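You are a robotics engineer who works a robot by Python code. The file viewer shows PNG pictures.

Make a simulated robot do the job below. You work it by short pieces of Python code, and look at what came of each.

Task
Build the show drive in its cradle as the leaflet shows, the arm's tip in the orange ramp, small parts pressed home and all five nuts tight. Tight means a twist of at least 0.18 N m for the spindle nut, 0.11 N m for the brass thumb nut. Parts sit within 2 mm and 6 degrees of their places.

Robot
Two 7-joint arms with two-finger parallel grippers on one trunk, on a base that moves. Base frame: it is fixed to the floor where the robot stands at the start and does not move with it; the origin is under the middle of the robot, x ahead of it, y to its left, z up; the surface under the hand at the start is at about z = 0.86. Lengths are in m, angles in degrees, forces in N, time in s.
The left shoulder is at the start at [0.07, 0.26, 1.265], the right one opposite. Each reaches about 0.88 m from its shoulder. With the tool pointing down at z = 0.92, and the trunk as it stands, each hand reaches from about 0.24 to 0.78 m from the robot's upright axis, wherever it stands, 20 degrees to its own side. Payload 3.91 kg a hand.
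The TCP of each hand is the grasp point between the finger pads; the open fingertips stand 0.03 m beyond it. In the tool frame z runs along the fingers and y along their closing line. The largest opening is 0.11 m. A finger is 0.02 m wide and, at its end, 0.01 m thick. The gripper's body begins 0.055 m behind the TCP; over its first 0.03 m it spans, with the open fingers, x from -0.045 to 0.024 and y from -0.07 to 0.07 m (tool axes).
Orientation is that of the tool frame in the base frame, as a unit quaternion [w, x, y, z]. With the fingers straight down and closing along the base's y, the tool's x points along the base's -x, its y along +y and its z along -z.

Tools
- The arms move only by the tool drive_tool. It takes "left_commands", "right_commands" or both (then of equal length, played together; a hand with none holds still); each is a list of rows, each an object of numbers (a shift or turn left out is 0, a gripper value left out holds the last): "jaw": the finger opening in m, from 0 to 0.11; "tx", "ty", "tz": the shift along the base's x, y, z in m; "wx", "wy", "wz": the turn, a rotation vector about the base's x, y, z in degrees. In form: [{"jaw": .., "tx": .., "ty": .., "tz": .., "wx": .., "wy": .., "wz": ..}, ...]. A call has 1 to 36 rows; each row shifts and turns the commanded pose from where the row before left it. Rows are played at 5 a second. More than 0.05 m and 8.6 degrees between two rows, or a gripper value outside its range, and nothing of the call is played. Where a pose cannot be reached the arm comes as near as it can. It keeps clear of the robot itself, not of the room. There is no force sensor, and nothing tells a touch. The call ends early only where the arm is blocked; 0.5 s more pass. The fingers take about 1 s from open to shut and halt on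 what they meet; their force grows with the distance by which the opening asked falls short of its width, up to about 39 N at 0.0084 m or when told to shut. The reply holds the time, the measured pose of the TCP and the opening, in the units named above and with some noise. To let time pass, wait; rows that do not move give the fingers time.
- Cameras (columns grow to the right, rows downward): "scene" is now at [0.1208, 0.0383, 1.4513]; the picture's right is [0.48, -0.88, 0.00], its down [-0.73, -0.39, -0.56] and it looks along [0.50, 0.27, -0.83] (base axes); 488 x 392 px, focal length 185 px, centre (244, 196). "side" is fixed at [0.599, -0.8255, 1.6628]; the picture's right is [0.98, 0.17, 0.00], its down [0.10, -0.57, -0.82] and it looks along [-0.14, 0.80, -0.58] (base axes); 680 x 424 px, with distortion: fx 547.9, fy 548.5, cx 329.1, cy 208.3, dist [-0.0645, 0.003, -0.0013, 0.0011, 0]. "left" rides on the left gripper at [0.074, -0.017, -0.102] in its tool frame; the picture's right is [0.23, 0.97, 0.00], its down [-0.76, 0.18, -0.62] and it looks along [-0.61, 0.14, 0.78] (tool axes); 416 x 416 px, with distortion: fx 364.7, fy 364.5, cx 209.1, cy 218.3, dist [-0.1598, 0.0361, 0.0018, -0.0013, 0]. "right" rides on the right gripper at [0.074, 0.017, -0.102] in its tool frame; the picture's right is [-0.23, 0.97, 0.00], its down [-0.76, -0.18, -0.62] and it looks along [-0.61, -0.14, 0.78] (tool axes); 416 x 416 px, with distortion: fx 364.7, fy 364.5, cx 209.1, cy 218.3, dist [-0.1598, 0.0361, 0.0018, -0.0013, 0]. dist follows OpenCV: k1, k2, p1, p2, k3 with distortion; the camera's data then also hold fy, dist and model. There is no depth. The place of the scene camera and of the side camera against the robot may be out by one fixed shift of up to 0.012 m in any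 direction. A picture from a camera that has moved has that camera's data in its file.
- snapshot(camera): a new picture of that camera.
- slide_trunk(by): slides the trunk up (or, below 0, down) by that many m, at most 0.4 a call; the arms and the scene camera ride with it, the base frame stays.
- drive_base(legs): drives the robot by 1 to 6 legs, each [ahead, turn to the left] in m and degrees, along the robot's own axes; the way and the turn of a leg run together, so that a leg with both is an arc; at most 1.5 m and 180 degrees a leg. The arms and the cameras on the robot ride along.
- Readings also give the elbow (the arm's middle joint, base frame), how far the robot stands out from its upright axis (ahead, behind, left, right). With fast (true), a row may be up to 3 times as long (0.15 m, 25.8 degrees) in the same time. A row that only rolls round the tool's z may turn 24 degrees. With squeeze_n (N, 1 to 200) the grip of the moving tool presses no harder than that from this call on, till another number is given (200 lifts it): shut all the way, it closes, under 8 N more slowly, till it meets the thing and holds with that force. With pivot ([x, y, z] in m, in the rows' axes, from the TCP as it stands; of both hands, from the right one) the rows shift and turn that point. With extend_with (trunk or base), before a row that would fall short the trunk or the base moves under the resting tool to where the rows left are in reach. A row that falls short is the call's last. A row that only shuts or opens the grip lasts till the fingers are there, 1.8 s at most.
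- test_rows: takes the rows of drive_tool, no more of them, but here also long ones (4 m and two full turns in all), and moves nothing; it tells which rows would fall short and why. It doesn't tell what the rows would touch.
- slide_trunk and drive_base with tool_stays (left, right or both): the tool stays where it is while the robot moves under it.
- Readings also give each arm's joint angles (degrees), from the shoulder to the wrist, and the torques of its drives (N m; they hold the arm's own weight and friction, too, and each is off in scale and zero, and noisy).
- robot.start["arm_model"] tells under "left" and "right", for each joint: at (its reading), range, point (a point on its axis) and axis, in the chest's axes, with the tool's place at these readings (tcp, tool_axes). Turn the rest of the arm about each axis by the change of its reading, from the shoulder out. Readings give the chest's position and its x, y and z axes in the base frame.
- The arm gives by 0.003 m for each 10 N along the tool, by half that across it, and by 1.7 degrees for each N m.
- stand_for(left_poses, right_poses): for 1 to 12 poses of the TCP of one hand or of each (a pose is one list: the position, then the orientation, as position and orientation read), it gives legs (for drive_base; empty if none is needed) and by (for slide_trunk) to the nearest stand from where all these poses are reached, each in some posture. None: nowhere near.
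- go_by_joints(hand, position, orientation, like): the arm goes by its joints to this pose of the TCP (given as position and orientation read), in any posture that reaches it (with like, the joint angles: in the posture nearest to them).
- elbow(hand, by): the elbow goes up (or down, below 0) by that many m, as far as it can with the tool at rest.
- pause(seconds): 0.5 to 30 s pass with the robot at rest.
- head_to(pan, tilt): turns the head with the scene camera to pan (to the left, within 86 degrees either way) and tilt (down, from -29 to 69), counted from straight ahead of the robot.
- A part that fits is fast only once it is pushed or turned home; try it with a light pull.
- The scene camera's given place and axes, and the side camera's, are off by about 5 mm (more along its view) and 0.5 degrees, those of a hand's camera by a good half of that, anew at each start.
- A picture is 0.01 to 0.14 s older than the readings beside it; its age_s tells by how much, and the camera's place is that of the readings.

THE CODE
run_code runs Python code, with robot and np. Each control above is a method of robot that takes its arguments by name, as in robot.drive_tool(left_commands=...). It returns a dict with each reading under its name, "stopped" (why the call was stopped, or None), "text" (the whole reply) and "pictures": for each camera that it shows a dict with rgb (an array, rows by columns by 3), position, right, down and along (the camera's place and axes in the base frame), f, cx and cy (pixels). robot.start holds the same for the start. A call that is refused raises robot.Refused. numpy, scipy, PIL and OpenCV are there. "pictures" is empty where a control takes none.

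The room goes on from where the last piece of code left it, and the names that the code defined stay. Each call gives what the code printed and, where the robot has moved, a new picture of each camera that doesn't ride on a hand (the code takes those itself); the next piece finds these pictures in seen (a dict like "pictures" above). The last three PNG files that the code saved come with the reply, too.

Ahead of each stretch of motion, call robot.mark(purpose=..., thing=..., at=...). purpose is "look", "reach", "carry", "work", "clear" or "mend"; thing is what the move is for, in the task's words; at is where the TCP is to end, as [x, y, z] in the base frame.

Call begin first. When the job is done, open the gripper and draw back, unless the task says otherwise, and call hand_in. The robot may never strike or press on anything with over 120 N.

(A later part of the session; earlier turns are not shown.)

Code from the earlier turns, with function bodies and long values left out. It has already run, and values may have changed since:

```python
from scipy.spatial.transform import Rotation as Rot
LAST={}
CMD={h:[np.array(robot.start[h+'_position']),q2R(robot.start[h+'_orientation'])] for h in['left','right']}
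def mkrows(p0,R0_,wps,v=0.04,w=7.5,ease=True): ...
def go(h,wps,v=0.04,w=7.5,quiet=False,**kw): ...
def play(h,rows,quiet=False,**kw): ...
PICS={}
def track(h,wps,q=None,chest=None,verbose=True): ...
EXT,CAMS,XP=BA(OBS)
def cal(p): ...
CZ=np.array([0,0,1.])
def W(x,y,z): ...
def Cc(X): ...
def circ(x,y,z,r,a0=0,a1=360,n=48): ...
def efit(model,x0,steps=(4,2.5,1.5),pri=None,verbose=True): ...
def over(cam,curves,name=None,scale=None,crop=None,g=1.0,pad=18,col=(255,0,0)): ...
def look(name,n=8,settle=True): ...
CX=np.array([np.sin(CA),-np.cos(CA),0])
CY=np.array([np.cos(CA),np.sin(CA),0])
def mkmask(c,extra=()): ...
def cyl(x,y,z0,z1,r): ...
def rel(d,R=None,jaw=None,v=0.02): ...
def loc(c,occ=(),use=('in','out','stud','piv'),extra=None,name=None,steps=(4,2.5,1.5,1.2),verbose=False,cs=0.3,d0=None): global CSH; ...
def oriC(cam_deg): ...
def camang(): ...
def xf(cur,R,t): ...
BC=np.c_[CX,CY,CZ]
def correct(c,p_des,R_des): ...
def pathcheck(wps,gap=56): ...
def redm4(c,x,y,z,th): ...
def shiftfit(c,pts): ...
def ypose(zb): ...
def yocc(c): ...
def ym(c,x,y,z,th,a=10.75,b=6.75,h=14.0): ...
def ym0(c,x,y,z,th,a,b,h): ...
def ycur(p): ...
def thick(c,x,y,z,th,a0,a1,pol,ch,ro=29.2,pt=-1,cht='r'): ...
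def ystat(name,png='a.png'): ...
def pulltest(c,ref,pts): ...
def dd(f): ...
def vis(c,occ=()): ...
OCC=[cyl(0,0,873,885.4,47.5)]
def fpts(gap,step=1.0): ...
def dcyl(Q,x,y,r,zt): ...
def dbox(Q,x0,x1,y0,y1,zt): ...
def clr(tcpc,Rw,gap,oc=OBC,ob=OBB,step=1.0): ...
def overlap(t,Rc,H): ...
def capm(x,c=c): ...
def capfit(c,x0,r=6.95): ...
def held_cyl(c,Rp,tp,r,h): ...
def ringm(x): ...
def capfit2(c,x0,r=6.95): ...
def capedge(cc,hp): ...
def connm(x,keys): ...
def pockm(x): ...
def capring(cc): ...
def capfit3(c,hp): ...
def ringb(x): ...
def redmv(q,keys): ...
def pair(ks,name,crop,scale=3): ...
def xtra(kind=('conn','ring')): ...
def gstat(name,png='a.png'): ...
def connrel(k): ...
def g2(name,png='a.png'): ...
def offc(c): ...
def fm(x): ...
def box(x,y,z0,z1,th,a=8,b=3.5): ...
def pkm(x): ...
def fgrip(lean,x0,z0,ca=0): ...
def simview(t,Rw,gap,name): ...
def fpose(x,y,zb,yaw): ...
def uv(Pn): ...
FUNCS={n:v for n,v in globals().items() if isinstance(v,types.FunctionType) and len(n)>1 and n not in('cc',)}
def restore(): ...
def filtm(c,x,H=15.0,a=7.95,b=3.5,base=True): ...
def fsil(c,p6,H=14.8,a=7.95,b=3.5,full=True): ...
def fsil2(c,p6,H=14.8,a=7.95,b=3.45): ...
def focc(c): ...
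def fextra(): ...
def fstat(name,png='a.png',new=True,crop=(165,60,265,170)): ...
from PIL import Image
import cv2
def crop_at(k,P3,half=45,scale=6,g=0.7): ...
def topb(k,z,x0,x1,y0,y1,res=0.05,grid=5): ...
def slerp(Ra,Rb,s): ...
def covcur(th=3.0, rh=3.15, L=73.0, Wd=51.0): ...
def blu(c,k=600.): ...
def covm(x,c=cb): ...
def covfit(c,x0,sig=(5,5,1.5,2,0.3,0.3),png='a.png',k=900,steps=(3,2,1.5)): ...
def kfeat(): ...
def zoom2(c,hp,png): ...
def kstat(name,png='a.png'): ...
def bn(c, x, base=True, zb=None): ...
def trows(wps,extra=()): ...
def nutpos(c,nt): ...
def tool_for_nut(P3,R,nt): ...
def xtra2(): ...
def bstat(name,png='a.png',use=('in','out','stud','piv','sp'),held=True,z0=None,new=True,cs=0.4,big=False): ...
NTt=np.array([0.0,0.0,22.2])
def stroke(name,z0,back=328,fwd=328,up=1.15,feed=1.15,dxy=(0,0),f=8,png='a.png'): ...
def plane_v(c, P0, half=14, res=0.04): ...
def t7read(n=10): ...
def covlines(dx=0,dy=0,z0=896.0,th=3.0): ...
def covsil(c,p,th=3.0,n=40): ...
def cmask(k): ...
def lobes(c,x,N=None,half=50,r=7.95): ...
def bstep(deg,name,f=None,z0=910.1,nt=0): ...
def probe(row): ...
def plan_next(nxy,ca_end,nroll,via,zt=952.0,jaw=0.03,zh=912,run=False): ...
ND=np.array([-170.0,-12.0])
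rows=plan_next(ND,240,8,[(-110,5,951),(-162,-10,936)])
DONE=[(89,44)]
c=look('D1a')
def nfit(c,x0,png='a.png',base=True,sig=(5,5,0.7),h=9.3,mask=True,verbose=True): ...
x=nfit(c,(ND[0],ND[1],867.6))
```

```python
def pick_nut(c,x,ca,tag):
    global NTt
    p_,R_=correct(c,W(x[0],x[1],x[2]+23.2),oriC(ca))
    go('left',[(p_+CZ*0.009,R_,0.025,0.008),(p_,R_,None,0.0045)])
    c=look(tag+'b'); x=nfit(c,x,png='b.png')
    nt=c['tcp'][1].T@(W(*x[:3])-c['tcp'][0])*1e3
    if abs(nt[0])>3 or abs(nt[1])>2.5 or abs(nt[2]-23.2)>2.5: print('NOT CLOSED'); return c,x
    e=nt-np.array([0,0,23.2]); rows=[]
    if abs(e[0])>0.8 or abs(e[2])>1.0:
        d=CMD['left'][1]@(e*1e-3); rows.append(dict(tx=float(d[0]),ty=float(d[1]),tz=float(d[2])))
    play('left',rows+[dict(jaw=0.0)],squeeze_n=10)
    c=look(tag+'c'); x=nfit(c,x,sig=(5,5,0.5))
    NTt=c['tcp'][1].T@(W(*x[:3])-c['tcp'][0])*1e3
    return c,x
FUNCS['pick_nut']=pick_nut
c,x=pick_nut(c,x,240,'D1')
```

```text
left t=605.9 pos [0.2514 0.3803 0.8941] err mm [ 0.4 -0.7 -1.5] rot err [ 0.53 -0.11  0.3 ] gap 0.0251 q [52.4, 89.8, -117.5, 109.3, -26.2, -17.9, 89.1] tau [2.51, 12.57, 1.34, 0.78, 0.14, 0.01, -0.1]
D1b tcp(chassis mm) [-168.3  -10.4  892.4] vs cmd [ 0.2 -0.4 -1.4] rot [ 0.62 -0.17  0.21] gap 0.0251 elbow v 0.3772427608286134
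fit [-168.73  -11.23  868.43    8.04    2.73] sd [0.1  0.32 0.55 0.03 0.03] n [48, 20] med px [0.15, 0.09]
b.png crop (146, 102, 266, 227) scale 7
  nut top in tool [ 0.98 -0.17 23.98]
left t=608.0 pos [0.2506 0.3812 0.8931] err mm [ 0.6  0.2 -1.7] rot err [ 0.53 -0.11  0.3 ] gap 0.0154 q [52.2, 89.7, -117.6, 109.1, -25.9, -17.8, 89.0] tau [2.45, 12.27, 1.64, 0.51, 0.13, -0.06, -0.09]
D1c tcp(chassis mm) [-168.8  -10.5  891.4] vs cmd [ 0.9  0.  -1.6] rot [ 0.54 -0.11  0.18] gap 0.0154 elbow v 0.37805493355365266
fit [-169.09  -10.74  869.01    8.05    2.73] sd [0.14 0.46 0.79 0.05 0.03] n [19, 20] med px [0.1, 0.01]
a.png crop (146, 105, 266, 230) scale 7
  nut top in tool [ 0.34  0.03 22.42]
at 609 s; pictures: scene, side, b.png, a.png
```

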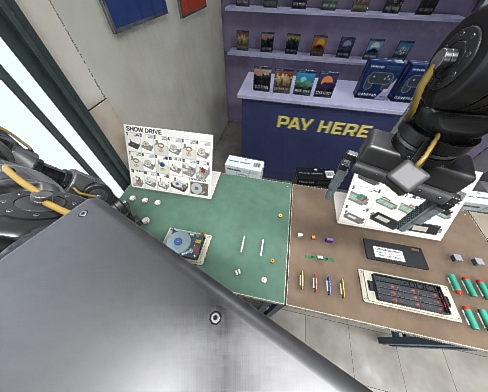

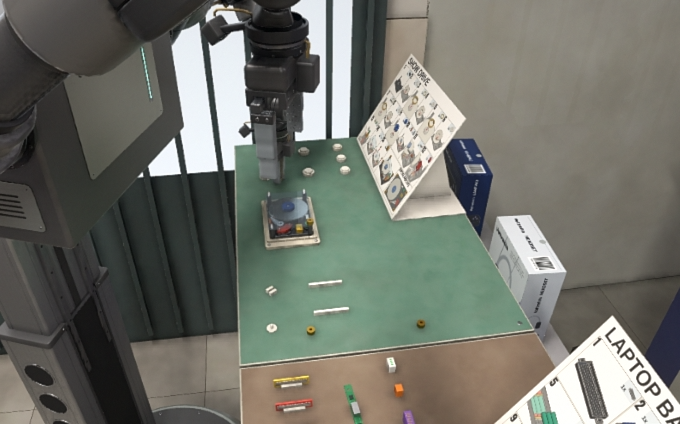

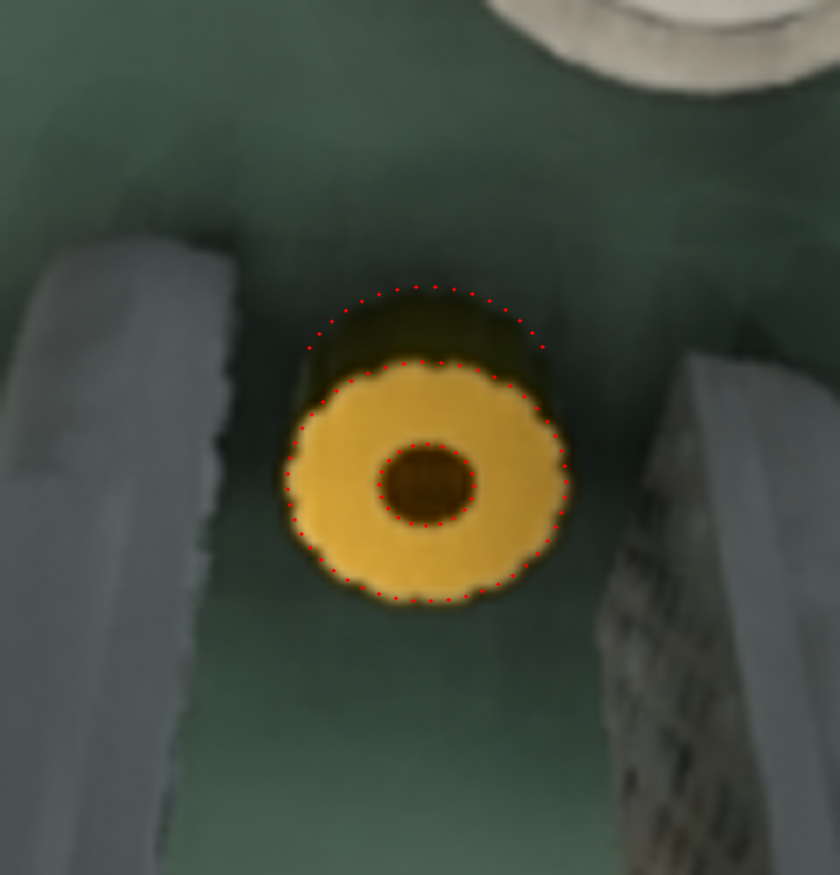

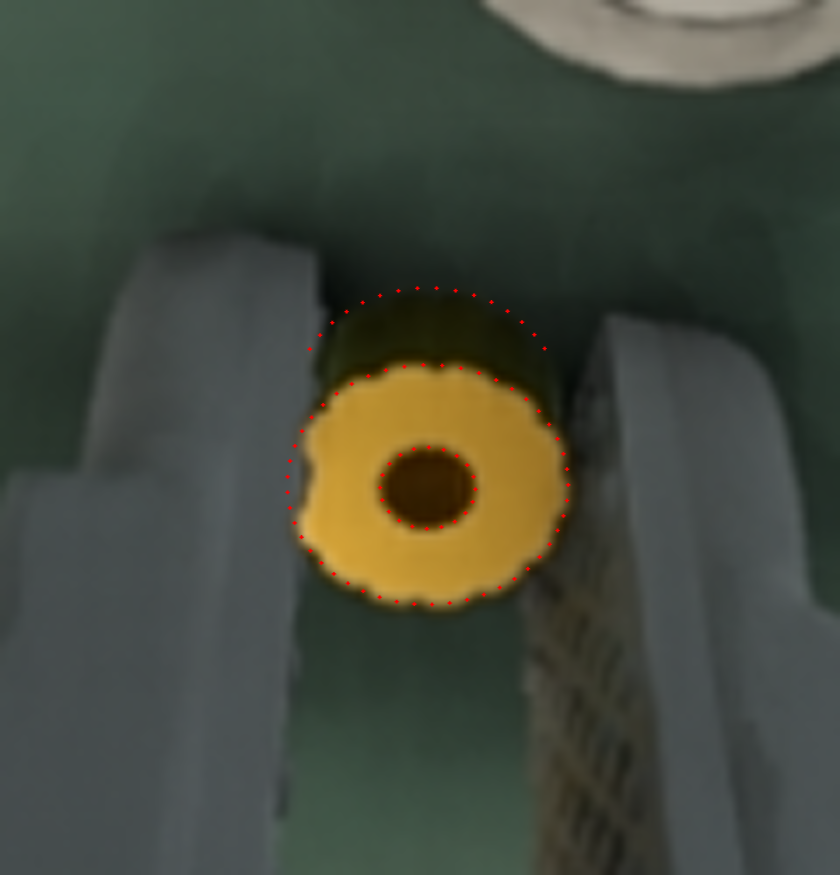

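```python
NTt=np.array([0.2,0.0,22.7]); SX,SY=-43,-44
Rn=oriC(286)
p_,R_=correct(c,tool_for_nut((SX-0.6,SY+1.0,923.0),Rn,NTt),Rn)
Rl=CMD['left'][1]
wps=[rel((1,0,10),v=0.006),(W(-135,-20,938),slerp(Rl,R_,0.42),None,0.025),(p_+CZ*0.004-CX*0.022+CY*0.005,slerp(Rl,R_,0.85),None,0.028),(p_,R_,None,0.012)]
print(Cc(p_)[0]); track('left',wps); print(trows([(w_[0],w_[1] if w_[1] is not None else Rl) for w_ in wps]))
robot.mark(purpose="carry",thing="brass thumb nut",at=list(map(float,W(SX,SY,936))))
go('left',wps,w=8.4)
c,x=bstat('D2a',big=True)
```

```text
[-43.89536159 -43.63814682 947.28089799]
[0.36038025 0.27784932 0.90481294] True [  53.   91. -117.  111.  -28.  -17.   89.] max elbow v 0.38013582250291467
[0.35142841 0.24487442 0.9398    ] True [  56.   94. -113.  120.  -36.  -22.  113.] max elbow v 0.38533188588164413
[0.33218792 0.17593506 0.9530809 ] True [  57.   88. -112.  132.  -43.  -33.  147.] max elbow v 0.3823871953352163
[0.32699613 0.15397953 0.9490809 ] True [  57.   85. -113.  133.  -44.  -37.  159.] max elbow v 0.3608103734269687
every row is in reach
left t=611.5 pos [0.2607 0.2524 0.9456] err mm [ 1.6  0.3 -3.5] rot err [ 0.28  0.49 -0.14] gap 0.0154 q [64.4, 83.6, -120.5, 133.3, -44.4, -36.9, 160.4] tau [4.47, 8.22, 1.92, 2.75, 0.19, 0.08, -0.08]
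D2a tcp(chassis mm) [-44.4 -42.6 943.8] vs cmd [ 0.9  0.8 -3.5] rot [ 0.32  0.46 -0.14] gap 0.0154 elbow v 0.3580817720141596
  located tcp [-44.27 -42.66 943.08] tilt/yaw [-0.1   0.18 15.62] d [ 0.08 -0.09 -0.71 -0.   -0.01 -0.07] cradle [ 0.13 -0.16 -0.13]
b.png crop (0, 0, 416, 300) scale 3
  nut-stud [-1.23  1.06] top z 920.31 in tool [ 0.2   0.05 22.77] tau [4.68, 8.19, 2.15, 2.86, 0.13, 0.0, -0.09] j7 160.4
a.png crop (157, 103, 256, 220) scale 7
at 612 s; pictures: scene, side, b.png, a.png
```

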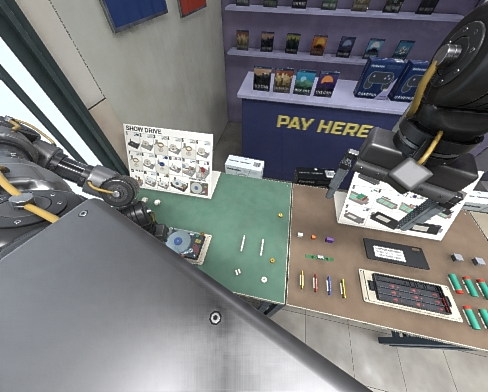

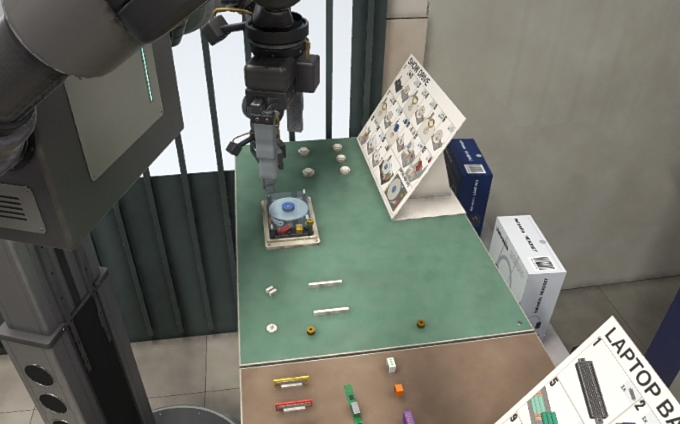

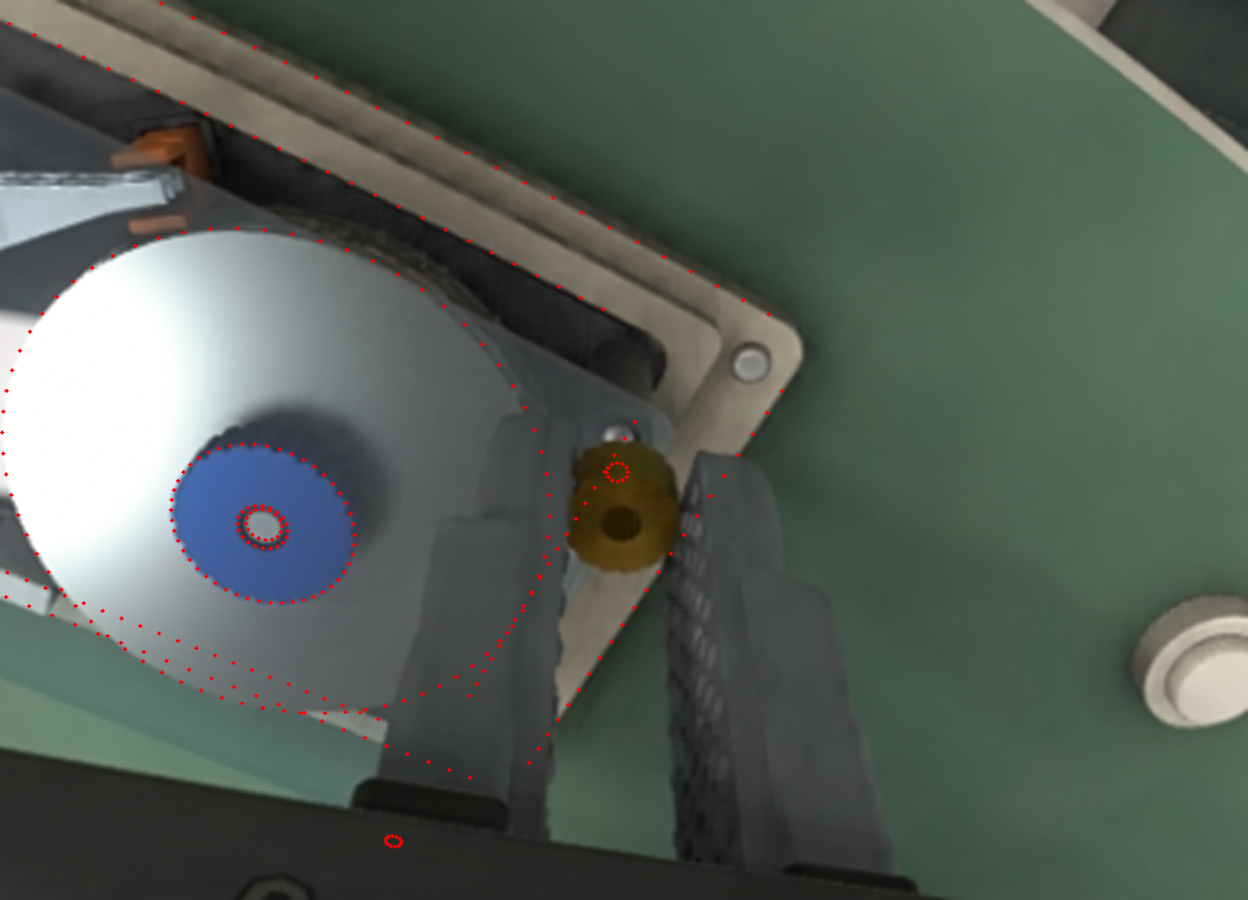

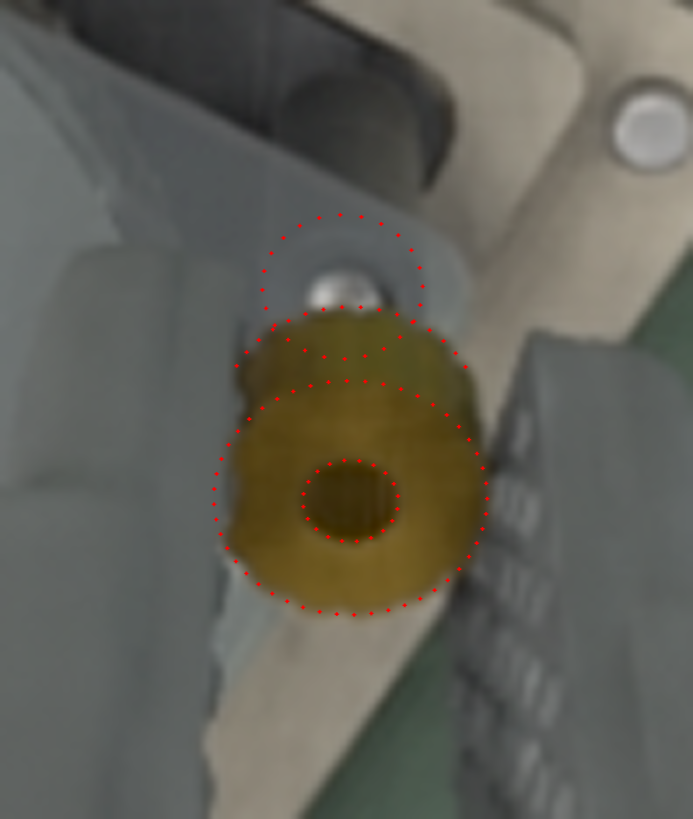

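```python
p_,R_=correct(c,tool_for_nut((SX,SY,919.0),Rn,NTt),Rn)
go('left',[(p_,R_,None,0.002)])
c,x=bstat('D2b')
```

```text
left t=612.9 pos [0.2583 0.2505 0.9435] err mm [-0.  -0.  -4.2] rot err [ 0.35  0.34 -0.15] gap 0.0154 q [63.7, 83.3, -120.8, 133.4, -43.4, -37.9, 160.6] tau [5.23, 8.57, 2.15, 2.83, 0.08, 0.08, -0.1]
D2b tcp(chassis mm) [-43.1 -44.2 942.2] vs cmd [ 0.5  0.6 -3.7] rot [ 0.27  0.23 -0.21] gap 0.0154 elbow v 0.3531913950589344
  located tcp [-43.16 -44.57 940.88] tilt/yaw [-0.1 -0.2 15.9] d [-0.07 -0.41 -1.35  0.   -0.   -0.1 ] cradle [ 0.13 -0.13 -0.13]
  nut-stud [-0.14 -0.66] top z 918.08 in tool [ 0.16  0.07 22.8 ] tau [4.97, 8.45, 1.6, 3.25, 0.12, 0.03, -0.04] j7 160.5
a.png crop (157, 109, 256, 220) scale 7
at 613 s; pictures: scene, side, a.png
```

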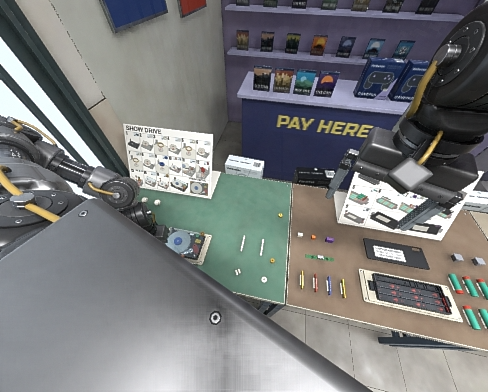

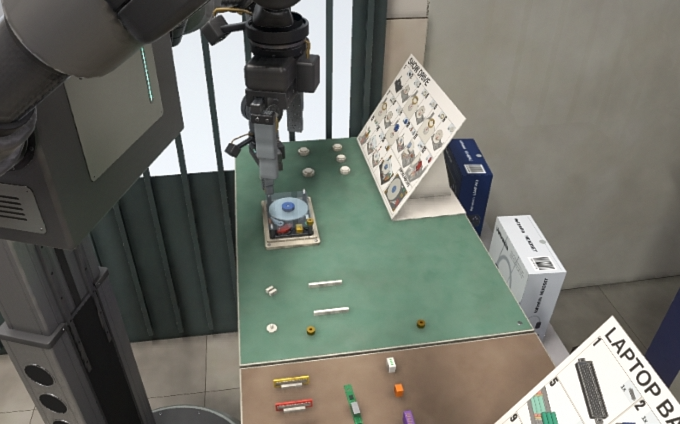

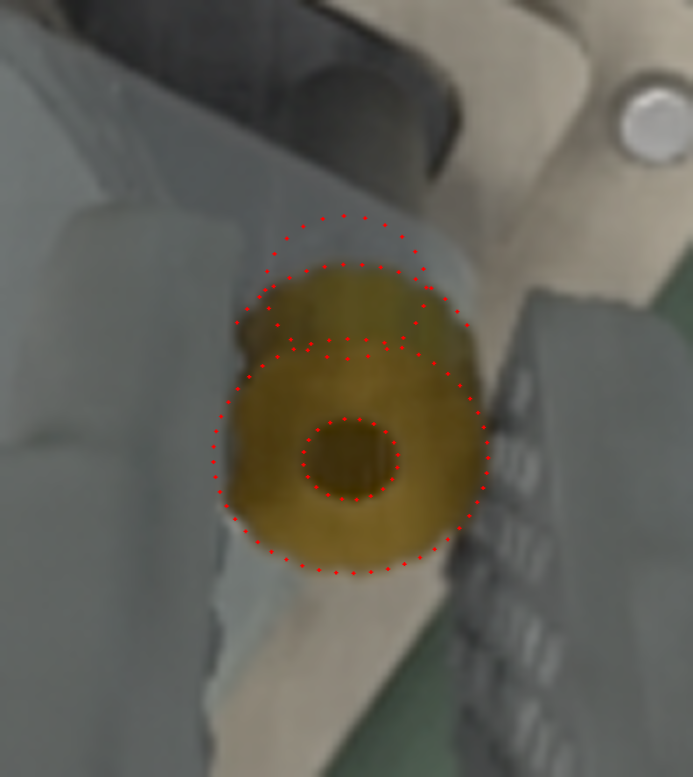

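```python
go('left',[rel((0.1,0.5,-0.5),v=0.002),rel((0.1,0.5,-5.4),v=0.0014)])
c,x=bstat('D2c')
```

```text
left t=614.5 pos [0.2594 0.2502 0.9414] err mm [ 0.5 -0.4 -0.9] rot err [ 0.35  0.34 -0.15] gap 0.0155 q [63.3, 82.9, -120.7, 133.1, -43.1, -38.0, 160.4] tau [4.06, 7.41, 1.71, 1.83, 0.19, -0.05, -0.13]
D2c tcp(chassis mm) [-42.3 -43.7 940.1] vs cmd [ 0.6 -0.1 -0.4] rot [ 0.32  0.29 -0.21] gap 0.0158 elbow v 0.3559410070334004
  located tcp [-42.13 -44.42 939.06] tilt/yaw [-0.04 -0.17 15.89] d [ 0.17 -0.69 -1.01  0.   -0.01 -0.11] cradle [ 0.12 -0.09 -0.13]
  nut-stud [0.37 0.11] top z 916.33 in tool [-0.58  0.37 22.74] tau [4.78, 7.64, 1.63, 2.01, 0.21, -0.05, -0.09] j7 160.4
a.png crop (157, 111, 256, 222) scale 7
at 615 s; pictures: scene, side, a.png
```

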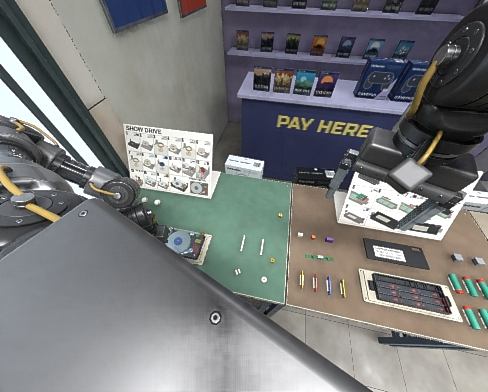

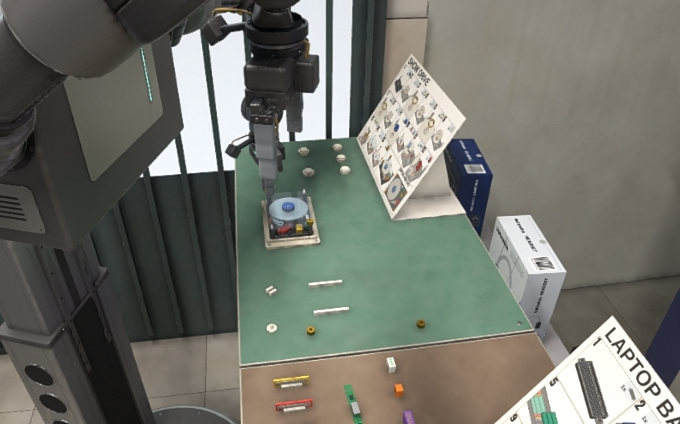

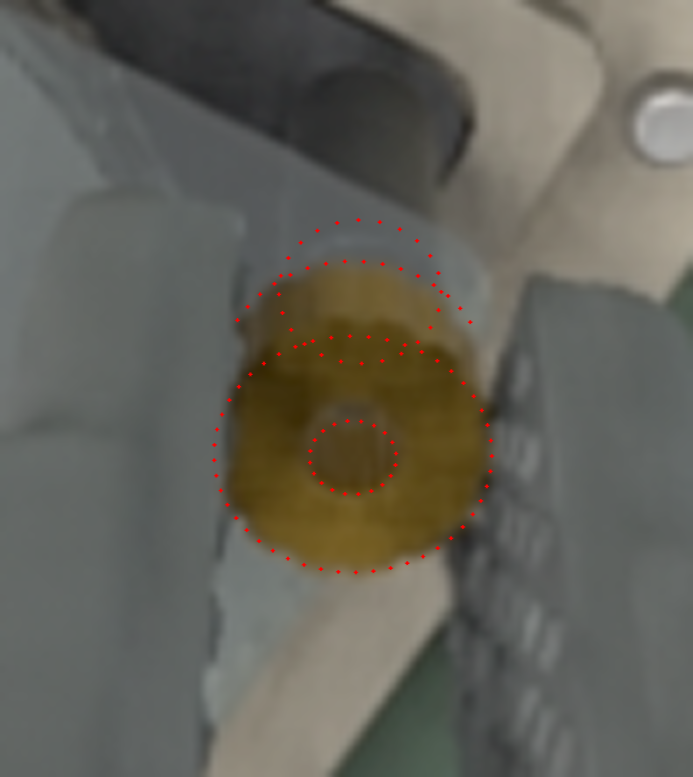

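```python
ims=[]
for k in ('D2b','D2c','B2b','B2c'):
    im=np.asarray(CAMS[k]['rgb'],np.float32)[128:204,172:242]
    im=cv2.resize(im,None,fx=9,fy=9,interpolation=cv2.INTER_CUBIC); im=(np.clip(im/ (150 if k[0]=='D' else 220),0,1)**0.8*255).astype(np.uint8)
    ims.append(im)
Image.fromarray(np.vstack([np.hstack(ims[:2]),np.hstack(ims[2:])])).save('a.png')
```

```text
at 615 s; pictures: a.png
```

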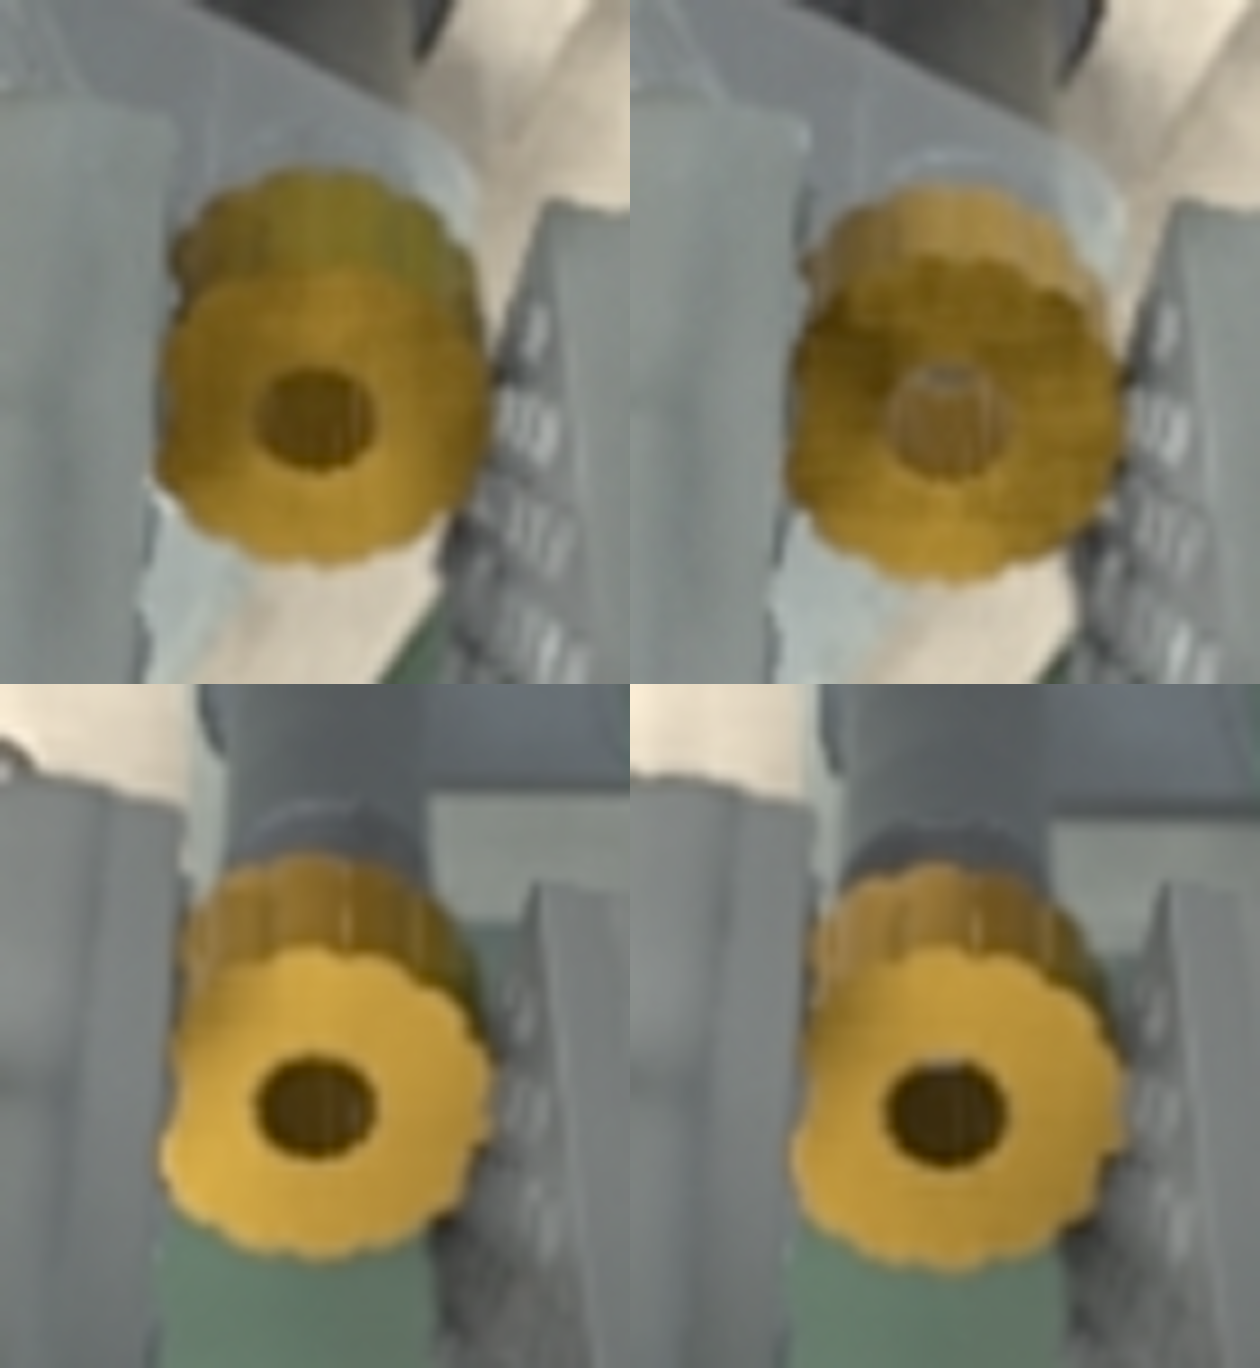

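```python
cc=dict(CAMS['B4a']); mkmask(cc); x0=np.array([89,44,910.2,8.02,2.74])
print(efit(lambda x:bn(cc,x,False),x0,steps=(2,1.5),pri=lambda y:(y-x0)/np.array([0.02,0.02,3,1,1])))
for k,z in (('B3a',912.4),('B3c',911.1),('B3f',910.0),('B4d',910)):
    cc=dict(CAMS[k]); mkmask(cc); x0=np.array([89,44,z,8.02,2.74])
    efit(lambda x:bn(cc,x,False),x0,steps=(2,1.5),pri=lambda y:(y-x0)/np.array([0.02,0.02,3,1,1]))
def tiltnut(k,x0,png=None,r=7.98,h=9.3):
    cc=dict(CAMS[k]); cc.pop('mask',None)
    t,R=cc['tcp']; Rc=BC.T@R; pc=Cc(cc['position'])[0]; a=np.degrees(np.arctan2(pc[1]-x0[1],pc[0]-x0[0]))
    def m(x):
        Rt=Rot.from_rotvec(Rc[:,1]*np.radians(x[3])).as_matrix(); o=np.array(x[:3])
        cur=[(circ(0,0,0,r,a-40,a+40,n=16),0,'all'),(circ(0,0,0,r,a+135,a+225,n=16),-1,'rb'),(circ(0,0,-h,r,a-45,a+45,n=16),-1,'rb'),(circ(0,0,0,2.74,n=16),0,'all')]
        return [(cc,xf(cu,Rt,o),pol,ch) for cu,pol,ch in cur]
    x0=np.array(x0,float); x=efit(m,x0,steps=(2.5,1.5,1.2),pri=lambda y:(y-x0)/np.array([2,2,0.3,10]))
    if png: over(cc,[q[1] for q in m(x)],png,pad=12,scale=12,g=0.6)
    return x
FUNCS['tiltnut']=tiltnut
print(tiltnut('D2b',[-43,-45,918.8,0],'b.png'))
print(tiltnut('D2c',[-42.5,-45,917,-9],'a.png'), tiltnut('D2c',[-42.5,-45,917,9]))
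```

```text
fit [ 89.    43.81 910.18   7.92   2.76] sd [0.02 0.03 0.06 0.02 0.03] n [48, 20] med px [0.21, 0.09]
[ 89.00133814  43.8113037  910.17944412   7.91643108   2.76386237]
fit [ 88.98  43.99 912.76   7.85   2.77] sd [0.03 0.02 0.09 0.07 0.03] n [10, 17] med px [0.12, 0.08]
fit [ 88.99  43.99 911.26   7.95   2.81] sd [0.02 0.02 0.08 0.06 0.04] n [8, 17] med px [0.1, 0.08]
fit [ 89.    44.   910.2    7.94   2.81] sd [0.02 0.02 0.08 0.06 0.03] n [8, 18] med px [0.15, 0.1]
fit [ 89.    43.86 909.86   7.92   2.79] sd [0.02 0.04 0.07 0.05 0.03] n [15, 20] med px [0.17, 0.11]
fit [-43.87 -43.23 915.49  -0.7 ] sd [0.12 0.21 0.38 0.6 ] n [5, 16, 16, 16] med px [0.51, 0.15, 0.23, 0.1]
b.png crop (180, 134, 232, 202) scale 12
[-43.87261797 -43.2327827  915.48790376  -0.70209513]
fit [-42.47 -44.06 915.59  -8.95] sd [0.11 0.19 0.36 0.38] n [12, 16, 16, 13] med px [0.23, 0.2, 0.2, 0.39]
a.png crop (180, 136, 232, 204) scale 12
fit [-42.47 -44.05 915.58  -8.93] sd [0.11 0.19 0.36 0.39] n [12, 16, 16, 13] med px [0.21, 0.2, 0.2, 0.32]
[-42.47047938 -44.06450283 915.59496892  -8.94781206] [-42.47430205 -44.04764626 915.57760695  -8.92507574]
at 615 s; pictures: b.png, a.png
```

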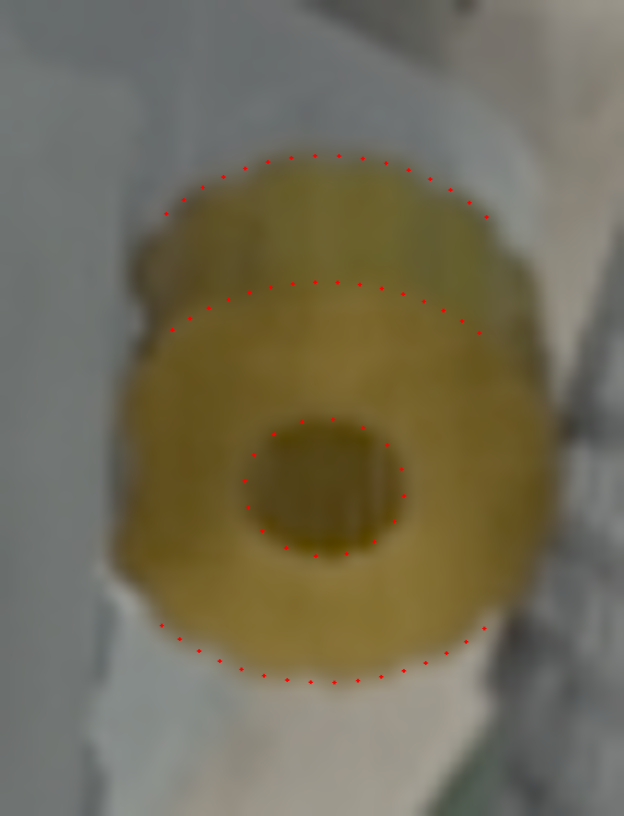

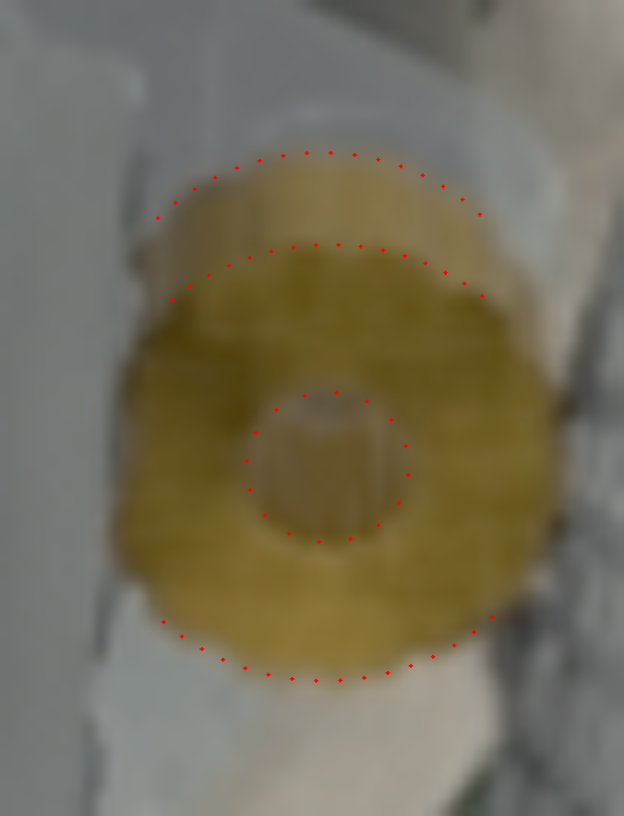

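```python
def nfit(c,x0,png='a.png',base=True,sig=(5,5,0.7),h=9.1,mask=True,verbose=True):
    if mask: mkmask(c)
    x0=np.array([x0[0],x0[1],x0[2],7.94,2.76]); sg=np.r_[sig,0.02,0.05]
    x=efit(lambda x:bn(c,x,False),x0,steps=(10,5,2.5,1.5),pri=lambda y:(y-x0)/sg,verbose=False)
    x=efit(lambda x:bn(c,x,False),x,steps=(1.5,),pri=lambda y:(y-x0)/sg,verbose=verbose)
    if png: over(c,[m[1] for m in bn(c,x,True,x[2]-h)],png,pad=40,scale=7)
    if verbose: print('  nut top in tool',(c['tcp'][1].T@(W(x[0],x[1],x[2])-c['tcp'][0])*1e3).round(2))
    return x
FUNCS['nfit']=nfit
for k,q in (('D1a',(-169,-11,869.3)),('D1b',(-169,-11,869.6)),('D1c',(-169,-11,869.6)),('B1a',(127.6,181,869.0)),('B1b',(128,180.5,869.0)),('B1c',(127,181,868.5))):
    nfit(dict(CAMS[k]),q,png=None,sig=(5,5,1.5))
NTt=np.array([0.95,-0.1,21.5])
robot.mark(purpose="mend",thing="brass thumb nut",at=list(map(float,W(SX,SY,936))))
go('left',[rel((-1.0,1.35,1.5),v=0.001)])
c,x=bstat('D2d',png=None)
h=nutpos(c,NTt); print('grip centre-stud',(h-[SX,SY,0]).round(2)); xt=tiltnut('D2d',[h[0],h[1],h[2],-3],'a.png',r=7.94,h=9.1)
```

```text
fit [-169.48  -11.19  869.46    7.94    2.69] sd [0.09 0.26 0.49 0.02 0.03] n [48, 20] med px [0.1, 0.0]
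  nut top in tool [-1.14 -0.71 39.79]
fit [-168.98  -12.11  869.95    7.94    2.71] sd [0.08 0.25 0.43 0.02 0.03] n [48, 20] med px [0.15, 0.1]
  nut top in tool [ 1.87 -0.37 22.46]
fit [-169.42  -11.85  870.89    7.94    2.7 ] sd [0.1  0.34 0.57 0.02 0.03] n [19, 20] med px [0.11, 0.01]
  nut top in tool [ 1.46 -0.22 20.54]
fit [127.62 180.46 869.36   7.94   2.74] sd [0.02 0.26 0.5  0.02 0.03] n [48, 20] med px [0.11, 0.01]
  nut top in tool [ 2.17  3.2  41.42]
fit [128.04 180.08 869.3    7.94   2.73] sd [0.03 0.26 0.42 0.02 0.03] n [48, 20] med px [0.2, 0.1]
  nut top in tool [ 2.38 -1.04 20.54]
fit [127.09 180.88 868.27   7.94   2.72] sd [0.03 0.37 0.59 0.02 0.03] n [18, 20] med px [0.19, 0.01]
  nut top in tool [ 0.7  -0.06 21.52]
left t=616.0 pos [0.2596 0.2526 0.9419] err mm [-0.2  0.6 -1.9] rot err [ 0.24  0.31 -0.15] gap 0.0158 q [63.3, 83.1, -120.6, 132.8, -42.9, -37.6, 160.0] tau [4.55, 8.58, 1.95, 3.11, 0.17, 0.06, -0.11]
D2d tcp(chassis mm) [-44.4 -43.  939.6] vs cmd [-0.3  0.7 -2.4] rot [ 0.27  0.29 -0.17] gap 0.0158 elbow v 0.3568927627865542
  located tcp [-43.96 -42.87 938.37] tilt/yaw [-0.08 -0.14 15.93] d [ 0.44  0.16 -1.25 -0.   -0.   -0.1 ] cradle [ 0.09 -0.1  -0.12]
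  nut-stud [-1.01  0.9 ] top z 916.91 in tool [ 0.25  0.16 21.47] tau [4.65, 8.37, 1.69, 2.99, 0.12, -0.03, -0.11] j7 160.0
grip centre-stud [ -0.57   0.29 916.87]
fit [-43.94 -43.15 916.09  -8.81] sd [0.11 0.17 0.33 0.38] n [12, 16, 16, 13] med px [0.19, 0.1, 0.2, 0.29]
a.png crop (180, 136, 232, 204) scale 12
at 616 s; pictures: scene, side, a.png
```

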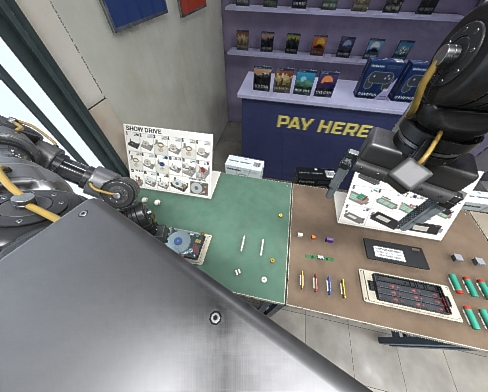

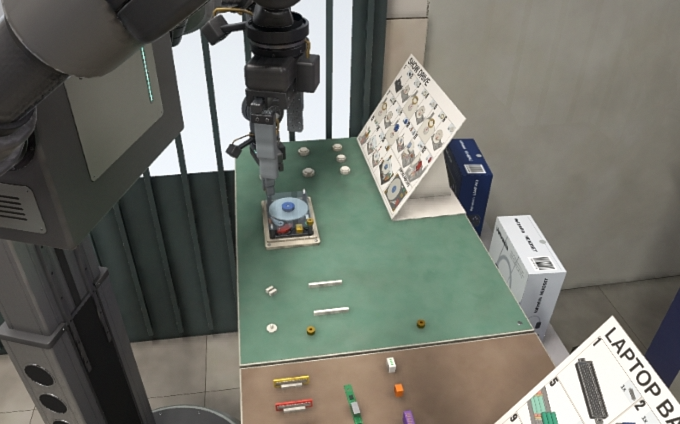

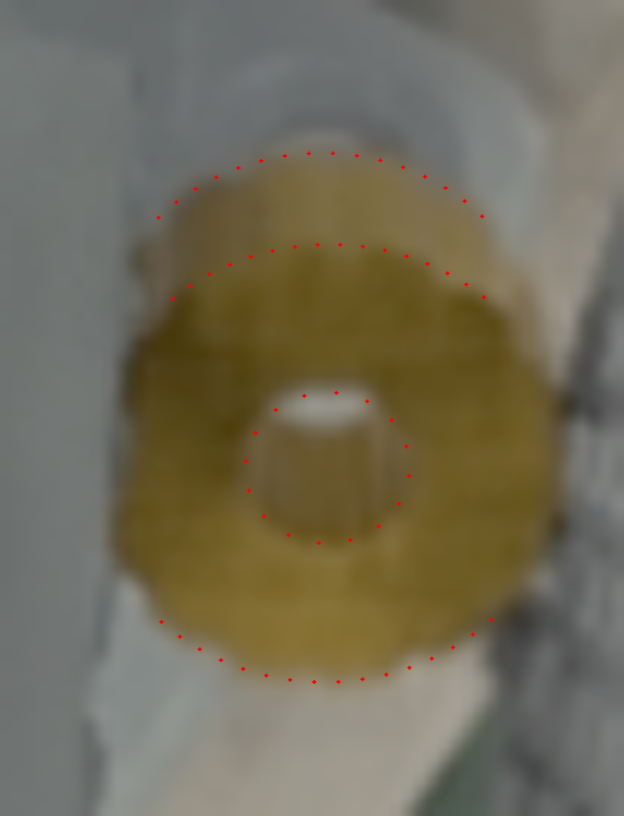

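```python
NTt=np.array([1.1,-0.15,21.2])
go('left',[rel((0.35,0.1,-2.2),jaw=0.0,v=0.0008)],squeeze_n=6)
c,x=bstat('D2e',png=None)
h=nutpos(c,NTt); print('grip centre-stud',(h-[SX,SY,0]).round(2)); xt=tiltnut('D2e',[h[0],h[1],h[2],-3],'a.png',r=7.94,h=9.1)
```

```text
left t=617.5 pos [0.2604 0.2518 0.9391] err mm [ 0.4  0.1 -2.5] rot err [ 0.24  0.31 -0.15] gap 0.0158 q [63.1, 82.8, -120.7, 132.4, -42.6, -37.6, 159.9] tau [5.46, 8.04, 2.33, 3.13, 0.08, -0.17, -0.02]
D2e tcp(chassis mm) [-43.5 -42.3 936.7] vs cmd [ 0.4  0.5 -3. ] rot [ 0.28  0.32 -0.14] gap 0.0158 elbow v 0.35224724741100866
  located tcp [-43.34 -42.65 936.4 ] tilt/yaw [-0.07 -0.13 15.95] d [ 0.21 -0.36 -0.35  0.01 -0.02 -0.11] cradle [ 0.08 -0.07 -0.1 ]
  nut-stud [-0.35  0.99] top z 915.14 in tool [ 0.38  0.15 21.25] tau [5.08, 8.78, 1.98, 3.0, 0.18, -0.11, -0.09] j7 159.8
grip centre-stud [  0.14   0.38 915.19]
fit [-43.36 -42.71 913.82  -8.5 ] sd [0.11 0.19 0.35 0.47] n [12, 16, 16, 13] med px [0.27, 0.11, 0.2, 0.48]
a.png crop (180, 136, 232, 204) scale 12
at 618 s; pictures: scene, side, a.png
```

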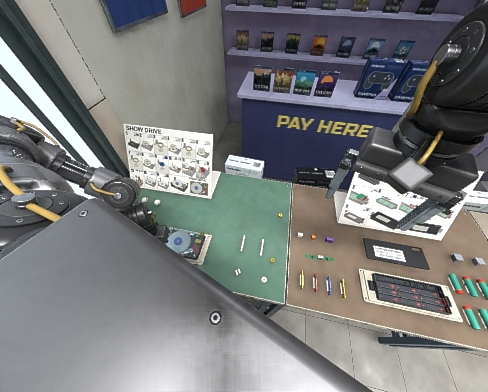

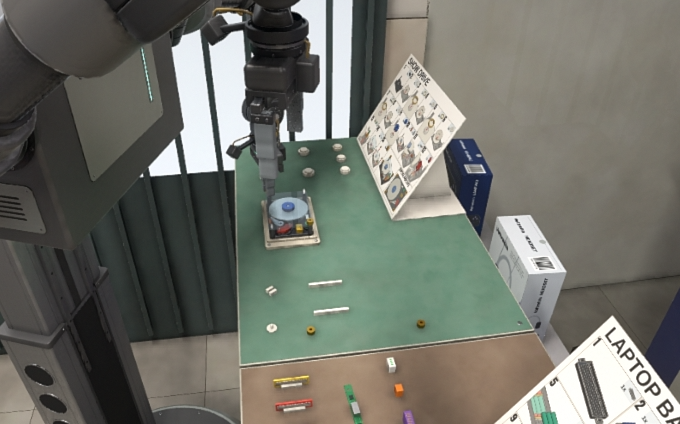

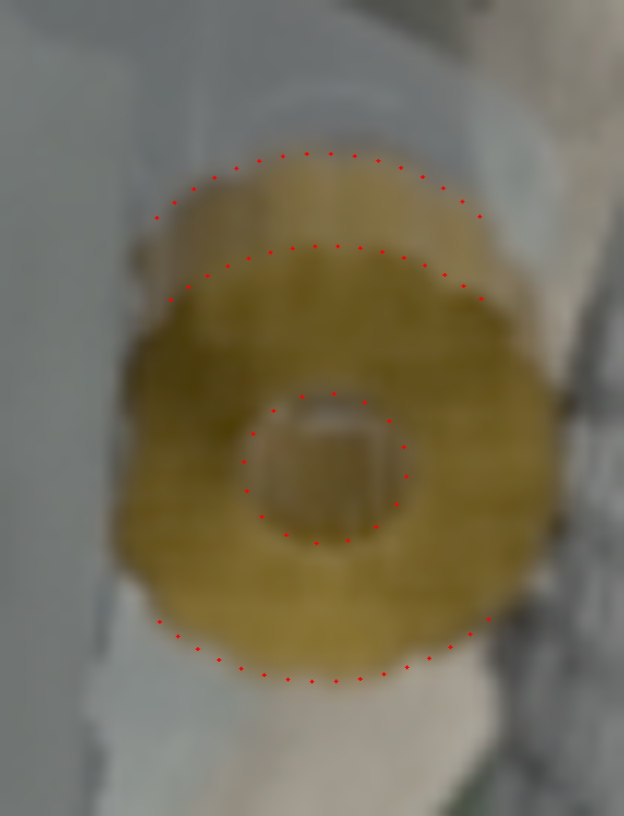

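```python
go('left',[rel((-0.1,0.2,-2.8),v=0.0008)])
c,x=bstat('D2f',png=None)
h=nutpos(c,NTt); print('grip centre-stud',(h-[SX,SY,0]).round(2)); xt=tiltnut('D2f',[h[0],h[1],h[2],-3],'a.png',r=7.94,h=9.1)
```

```text
left t=619.4 pos [0.2607 0.2535 0.9356] err mm [ 0.5  1.7 -3.2] rot err [ 0.24  0.31 -0.15] gap 0.0158 q [62.6, 82.6, -120.8, 131.9, -41.8, -37.6, 159.3] tau [4.94, 8.86, 1.64, 2.82, 0.07, -0.07, -0.08]
D2f tcp(chassis mm) [-44.8 -42.2 934.1] vs cmd [-0.   1.5 -2.9] rot [ 0.25  0.34 -0.15] gap 0.0158 elbow v 0.35248899040191106
  located tcp [-43.95 -42.37 933.91] tilt/yaw [-0.09 -0.1  15.95] d [ 0.81 -0.2  -0.14  0.01 -0.01 -0.1 ] cradle [ 0.02 -0.06 -0.11]
  nut-stud [-0.85  1.42] top z 912.63 in tool [ 0.25  0.01 21.28] tau [5.03, 8.3, 1.76, 2.84, 0.1, -0.14, -0.07] j7 159.3
grip centre-stud [ -0.47   0.65 912.71]
fit [-44.47 -41.45 910.55   0.38] sd [0.1  0.18 0.33 0.49] n [4, 16, 16, 16] med px [0.12, 0.12, 0.15, 0.1]
a.png crop (180, 135, 232, 204) scale 12
at 620 s; pictures: scene, side, a.png
```

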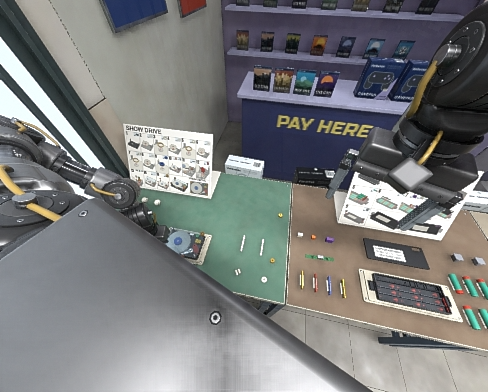

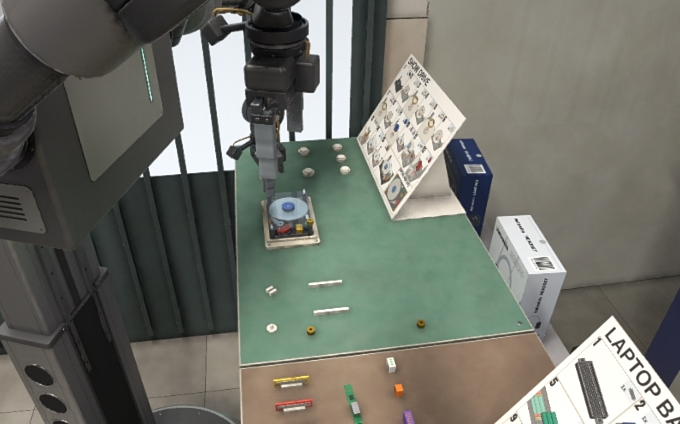

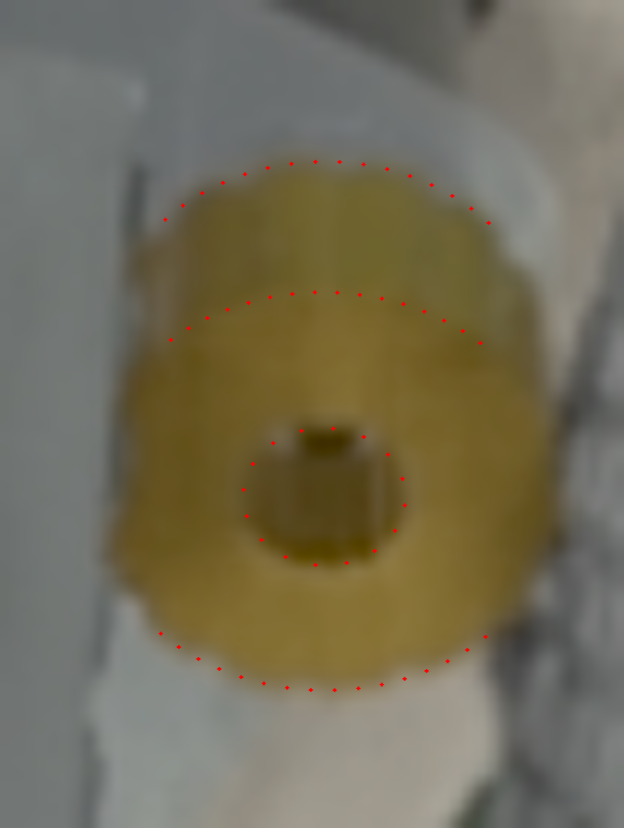

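```python
def arc_rows(deg,e,dz,n=None):
    """rows that roll by deg about a vertical axis; e = TCP minus axis (chassis mm)"""
    n=n or int(np.ceil(abs(deg)/23.9)); ew=(e[0]*CX+e[1]*CY)*1e-3; rows=[]; prev=ew
    for i in range(1,n+1):
        cur=Rot.from_rotvec([0,0,deg*i/n],degrees=True).apply(ew); d=cur-prev; prev=cur
        rows.append(dict(wz=float(deg/n),tx=float(d[0]),ty=float(d[1]),tz=float(dz*1e-3/n)))
    return rows
FUNCS['arc_rows']=arc_rows
def bstat(name,png='a.png',use=('in','out','stud','piv','sp'),held=True,z0=None,new=True,cs=0.4,big=False):
    c=look(name) if new else cal(PICS[name])
    h=nutpos(c,NTt) if held else np.array([SX,SY,z0])
    occ=OCC+[cyl(h[0],h[1],h[2]-9,h[2],8.6)]+[cyl(x,y,899,910.3,8.6) for x,y in DONE]
    c=loc(c,occ,cs=cs,use=use,extra=xtra2(),name='b.png' if big else None); CAMS[name]=c
    h=nutpos(c,NTt) if held else h
    if held:
        x=nfit(c,h,png=None,sig=(1,1,0.3),verbose=False); 
    else:
        mkmask(c); x0=np.array([SX,SY,z0,7.94,2.76])
        x=efit(lambda x:bn(c,x,False)[:1],x0,steps=(6,3,1.5),pri=lambda y:(y-x0)/np.array([0.1,0.1,3,0.03,0.05]),verbose=False)
    print('  nut-stud',(x[:2]-[SX,SY]).round(2),'top z %.2f'%x[2],'in tool',(c['tcp'][1].T@(W(x[0],x[1],x[2])-c['tcp'][0])*1e3).round(2),'tau',LAST['left_joint torques'],'j7',LAST['left_joint angles'][6])
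    if png: over(c,[m[1] for m in bn(c,x,True,x[2]-9.1)],png,pad=25,scale=7,g=0.7)
    return c,x
FUNCS['bstat']=bstat
e=Cc(c['tcp'][0])[0][:2]-[SX,SY]; print(e)
robot.mark(purpose="work",thing="brass thumb nut",at=list(map(float,W(SX,SY,932))))
play('left',[dict(jaw=0.0,tz=-0.0003)]+arc_rows(-323,e*0.85,-0.7),squeeze_n=8)
c,x=bstat('D3a',held=False,z0=913.3,big=True)
```

```text
[-0.94712231  1.62809563]
left t=623.4 pos [0.2603 0.2516 0.9344] err mm [ 1.1 -0.6 -3.4] rot err [ 0.02  0.3  -0.25] gap 0.0159 q [56.8, 82.6, -115.1, 131.4, -41.7, -37.9, -164.5] tau [5.52, 9.26, 2.12, 1.79, 0.13, -0.27, -0.09]
D3a tcp(chassis mm) [-43.3 -42.3 933.1] vs cmd [ 1.2 -0.4 -2.9] rot [-0.01  0.34 -0.37] gap 0.0159 elbow v 0.3565935142699883
  located tcp [-44.44 -43.04 932.47] tilt/yaw [-0.17 -0.17 52.73] d [-1.17 -0.7  -0.63  0.02 -0.02 -0.1 ] cradle [-0.82  0.37 -0.1 ]
b.png crop (0, 0, 416, 300) scale 3
  nut-stud [0.01 0.17] top z 913.63 in tool [ 1.67 -0.18 18.83] tau [5.49, 9.57, 2.11, 1.96, 0.28, -0.35, -0.11] j7 -164.6
a.png crop (161, 122, 251, 217) scale 7
at 624 s; pictures: scene, side, b.png, a.png
```

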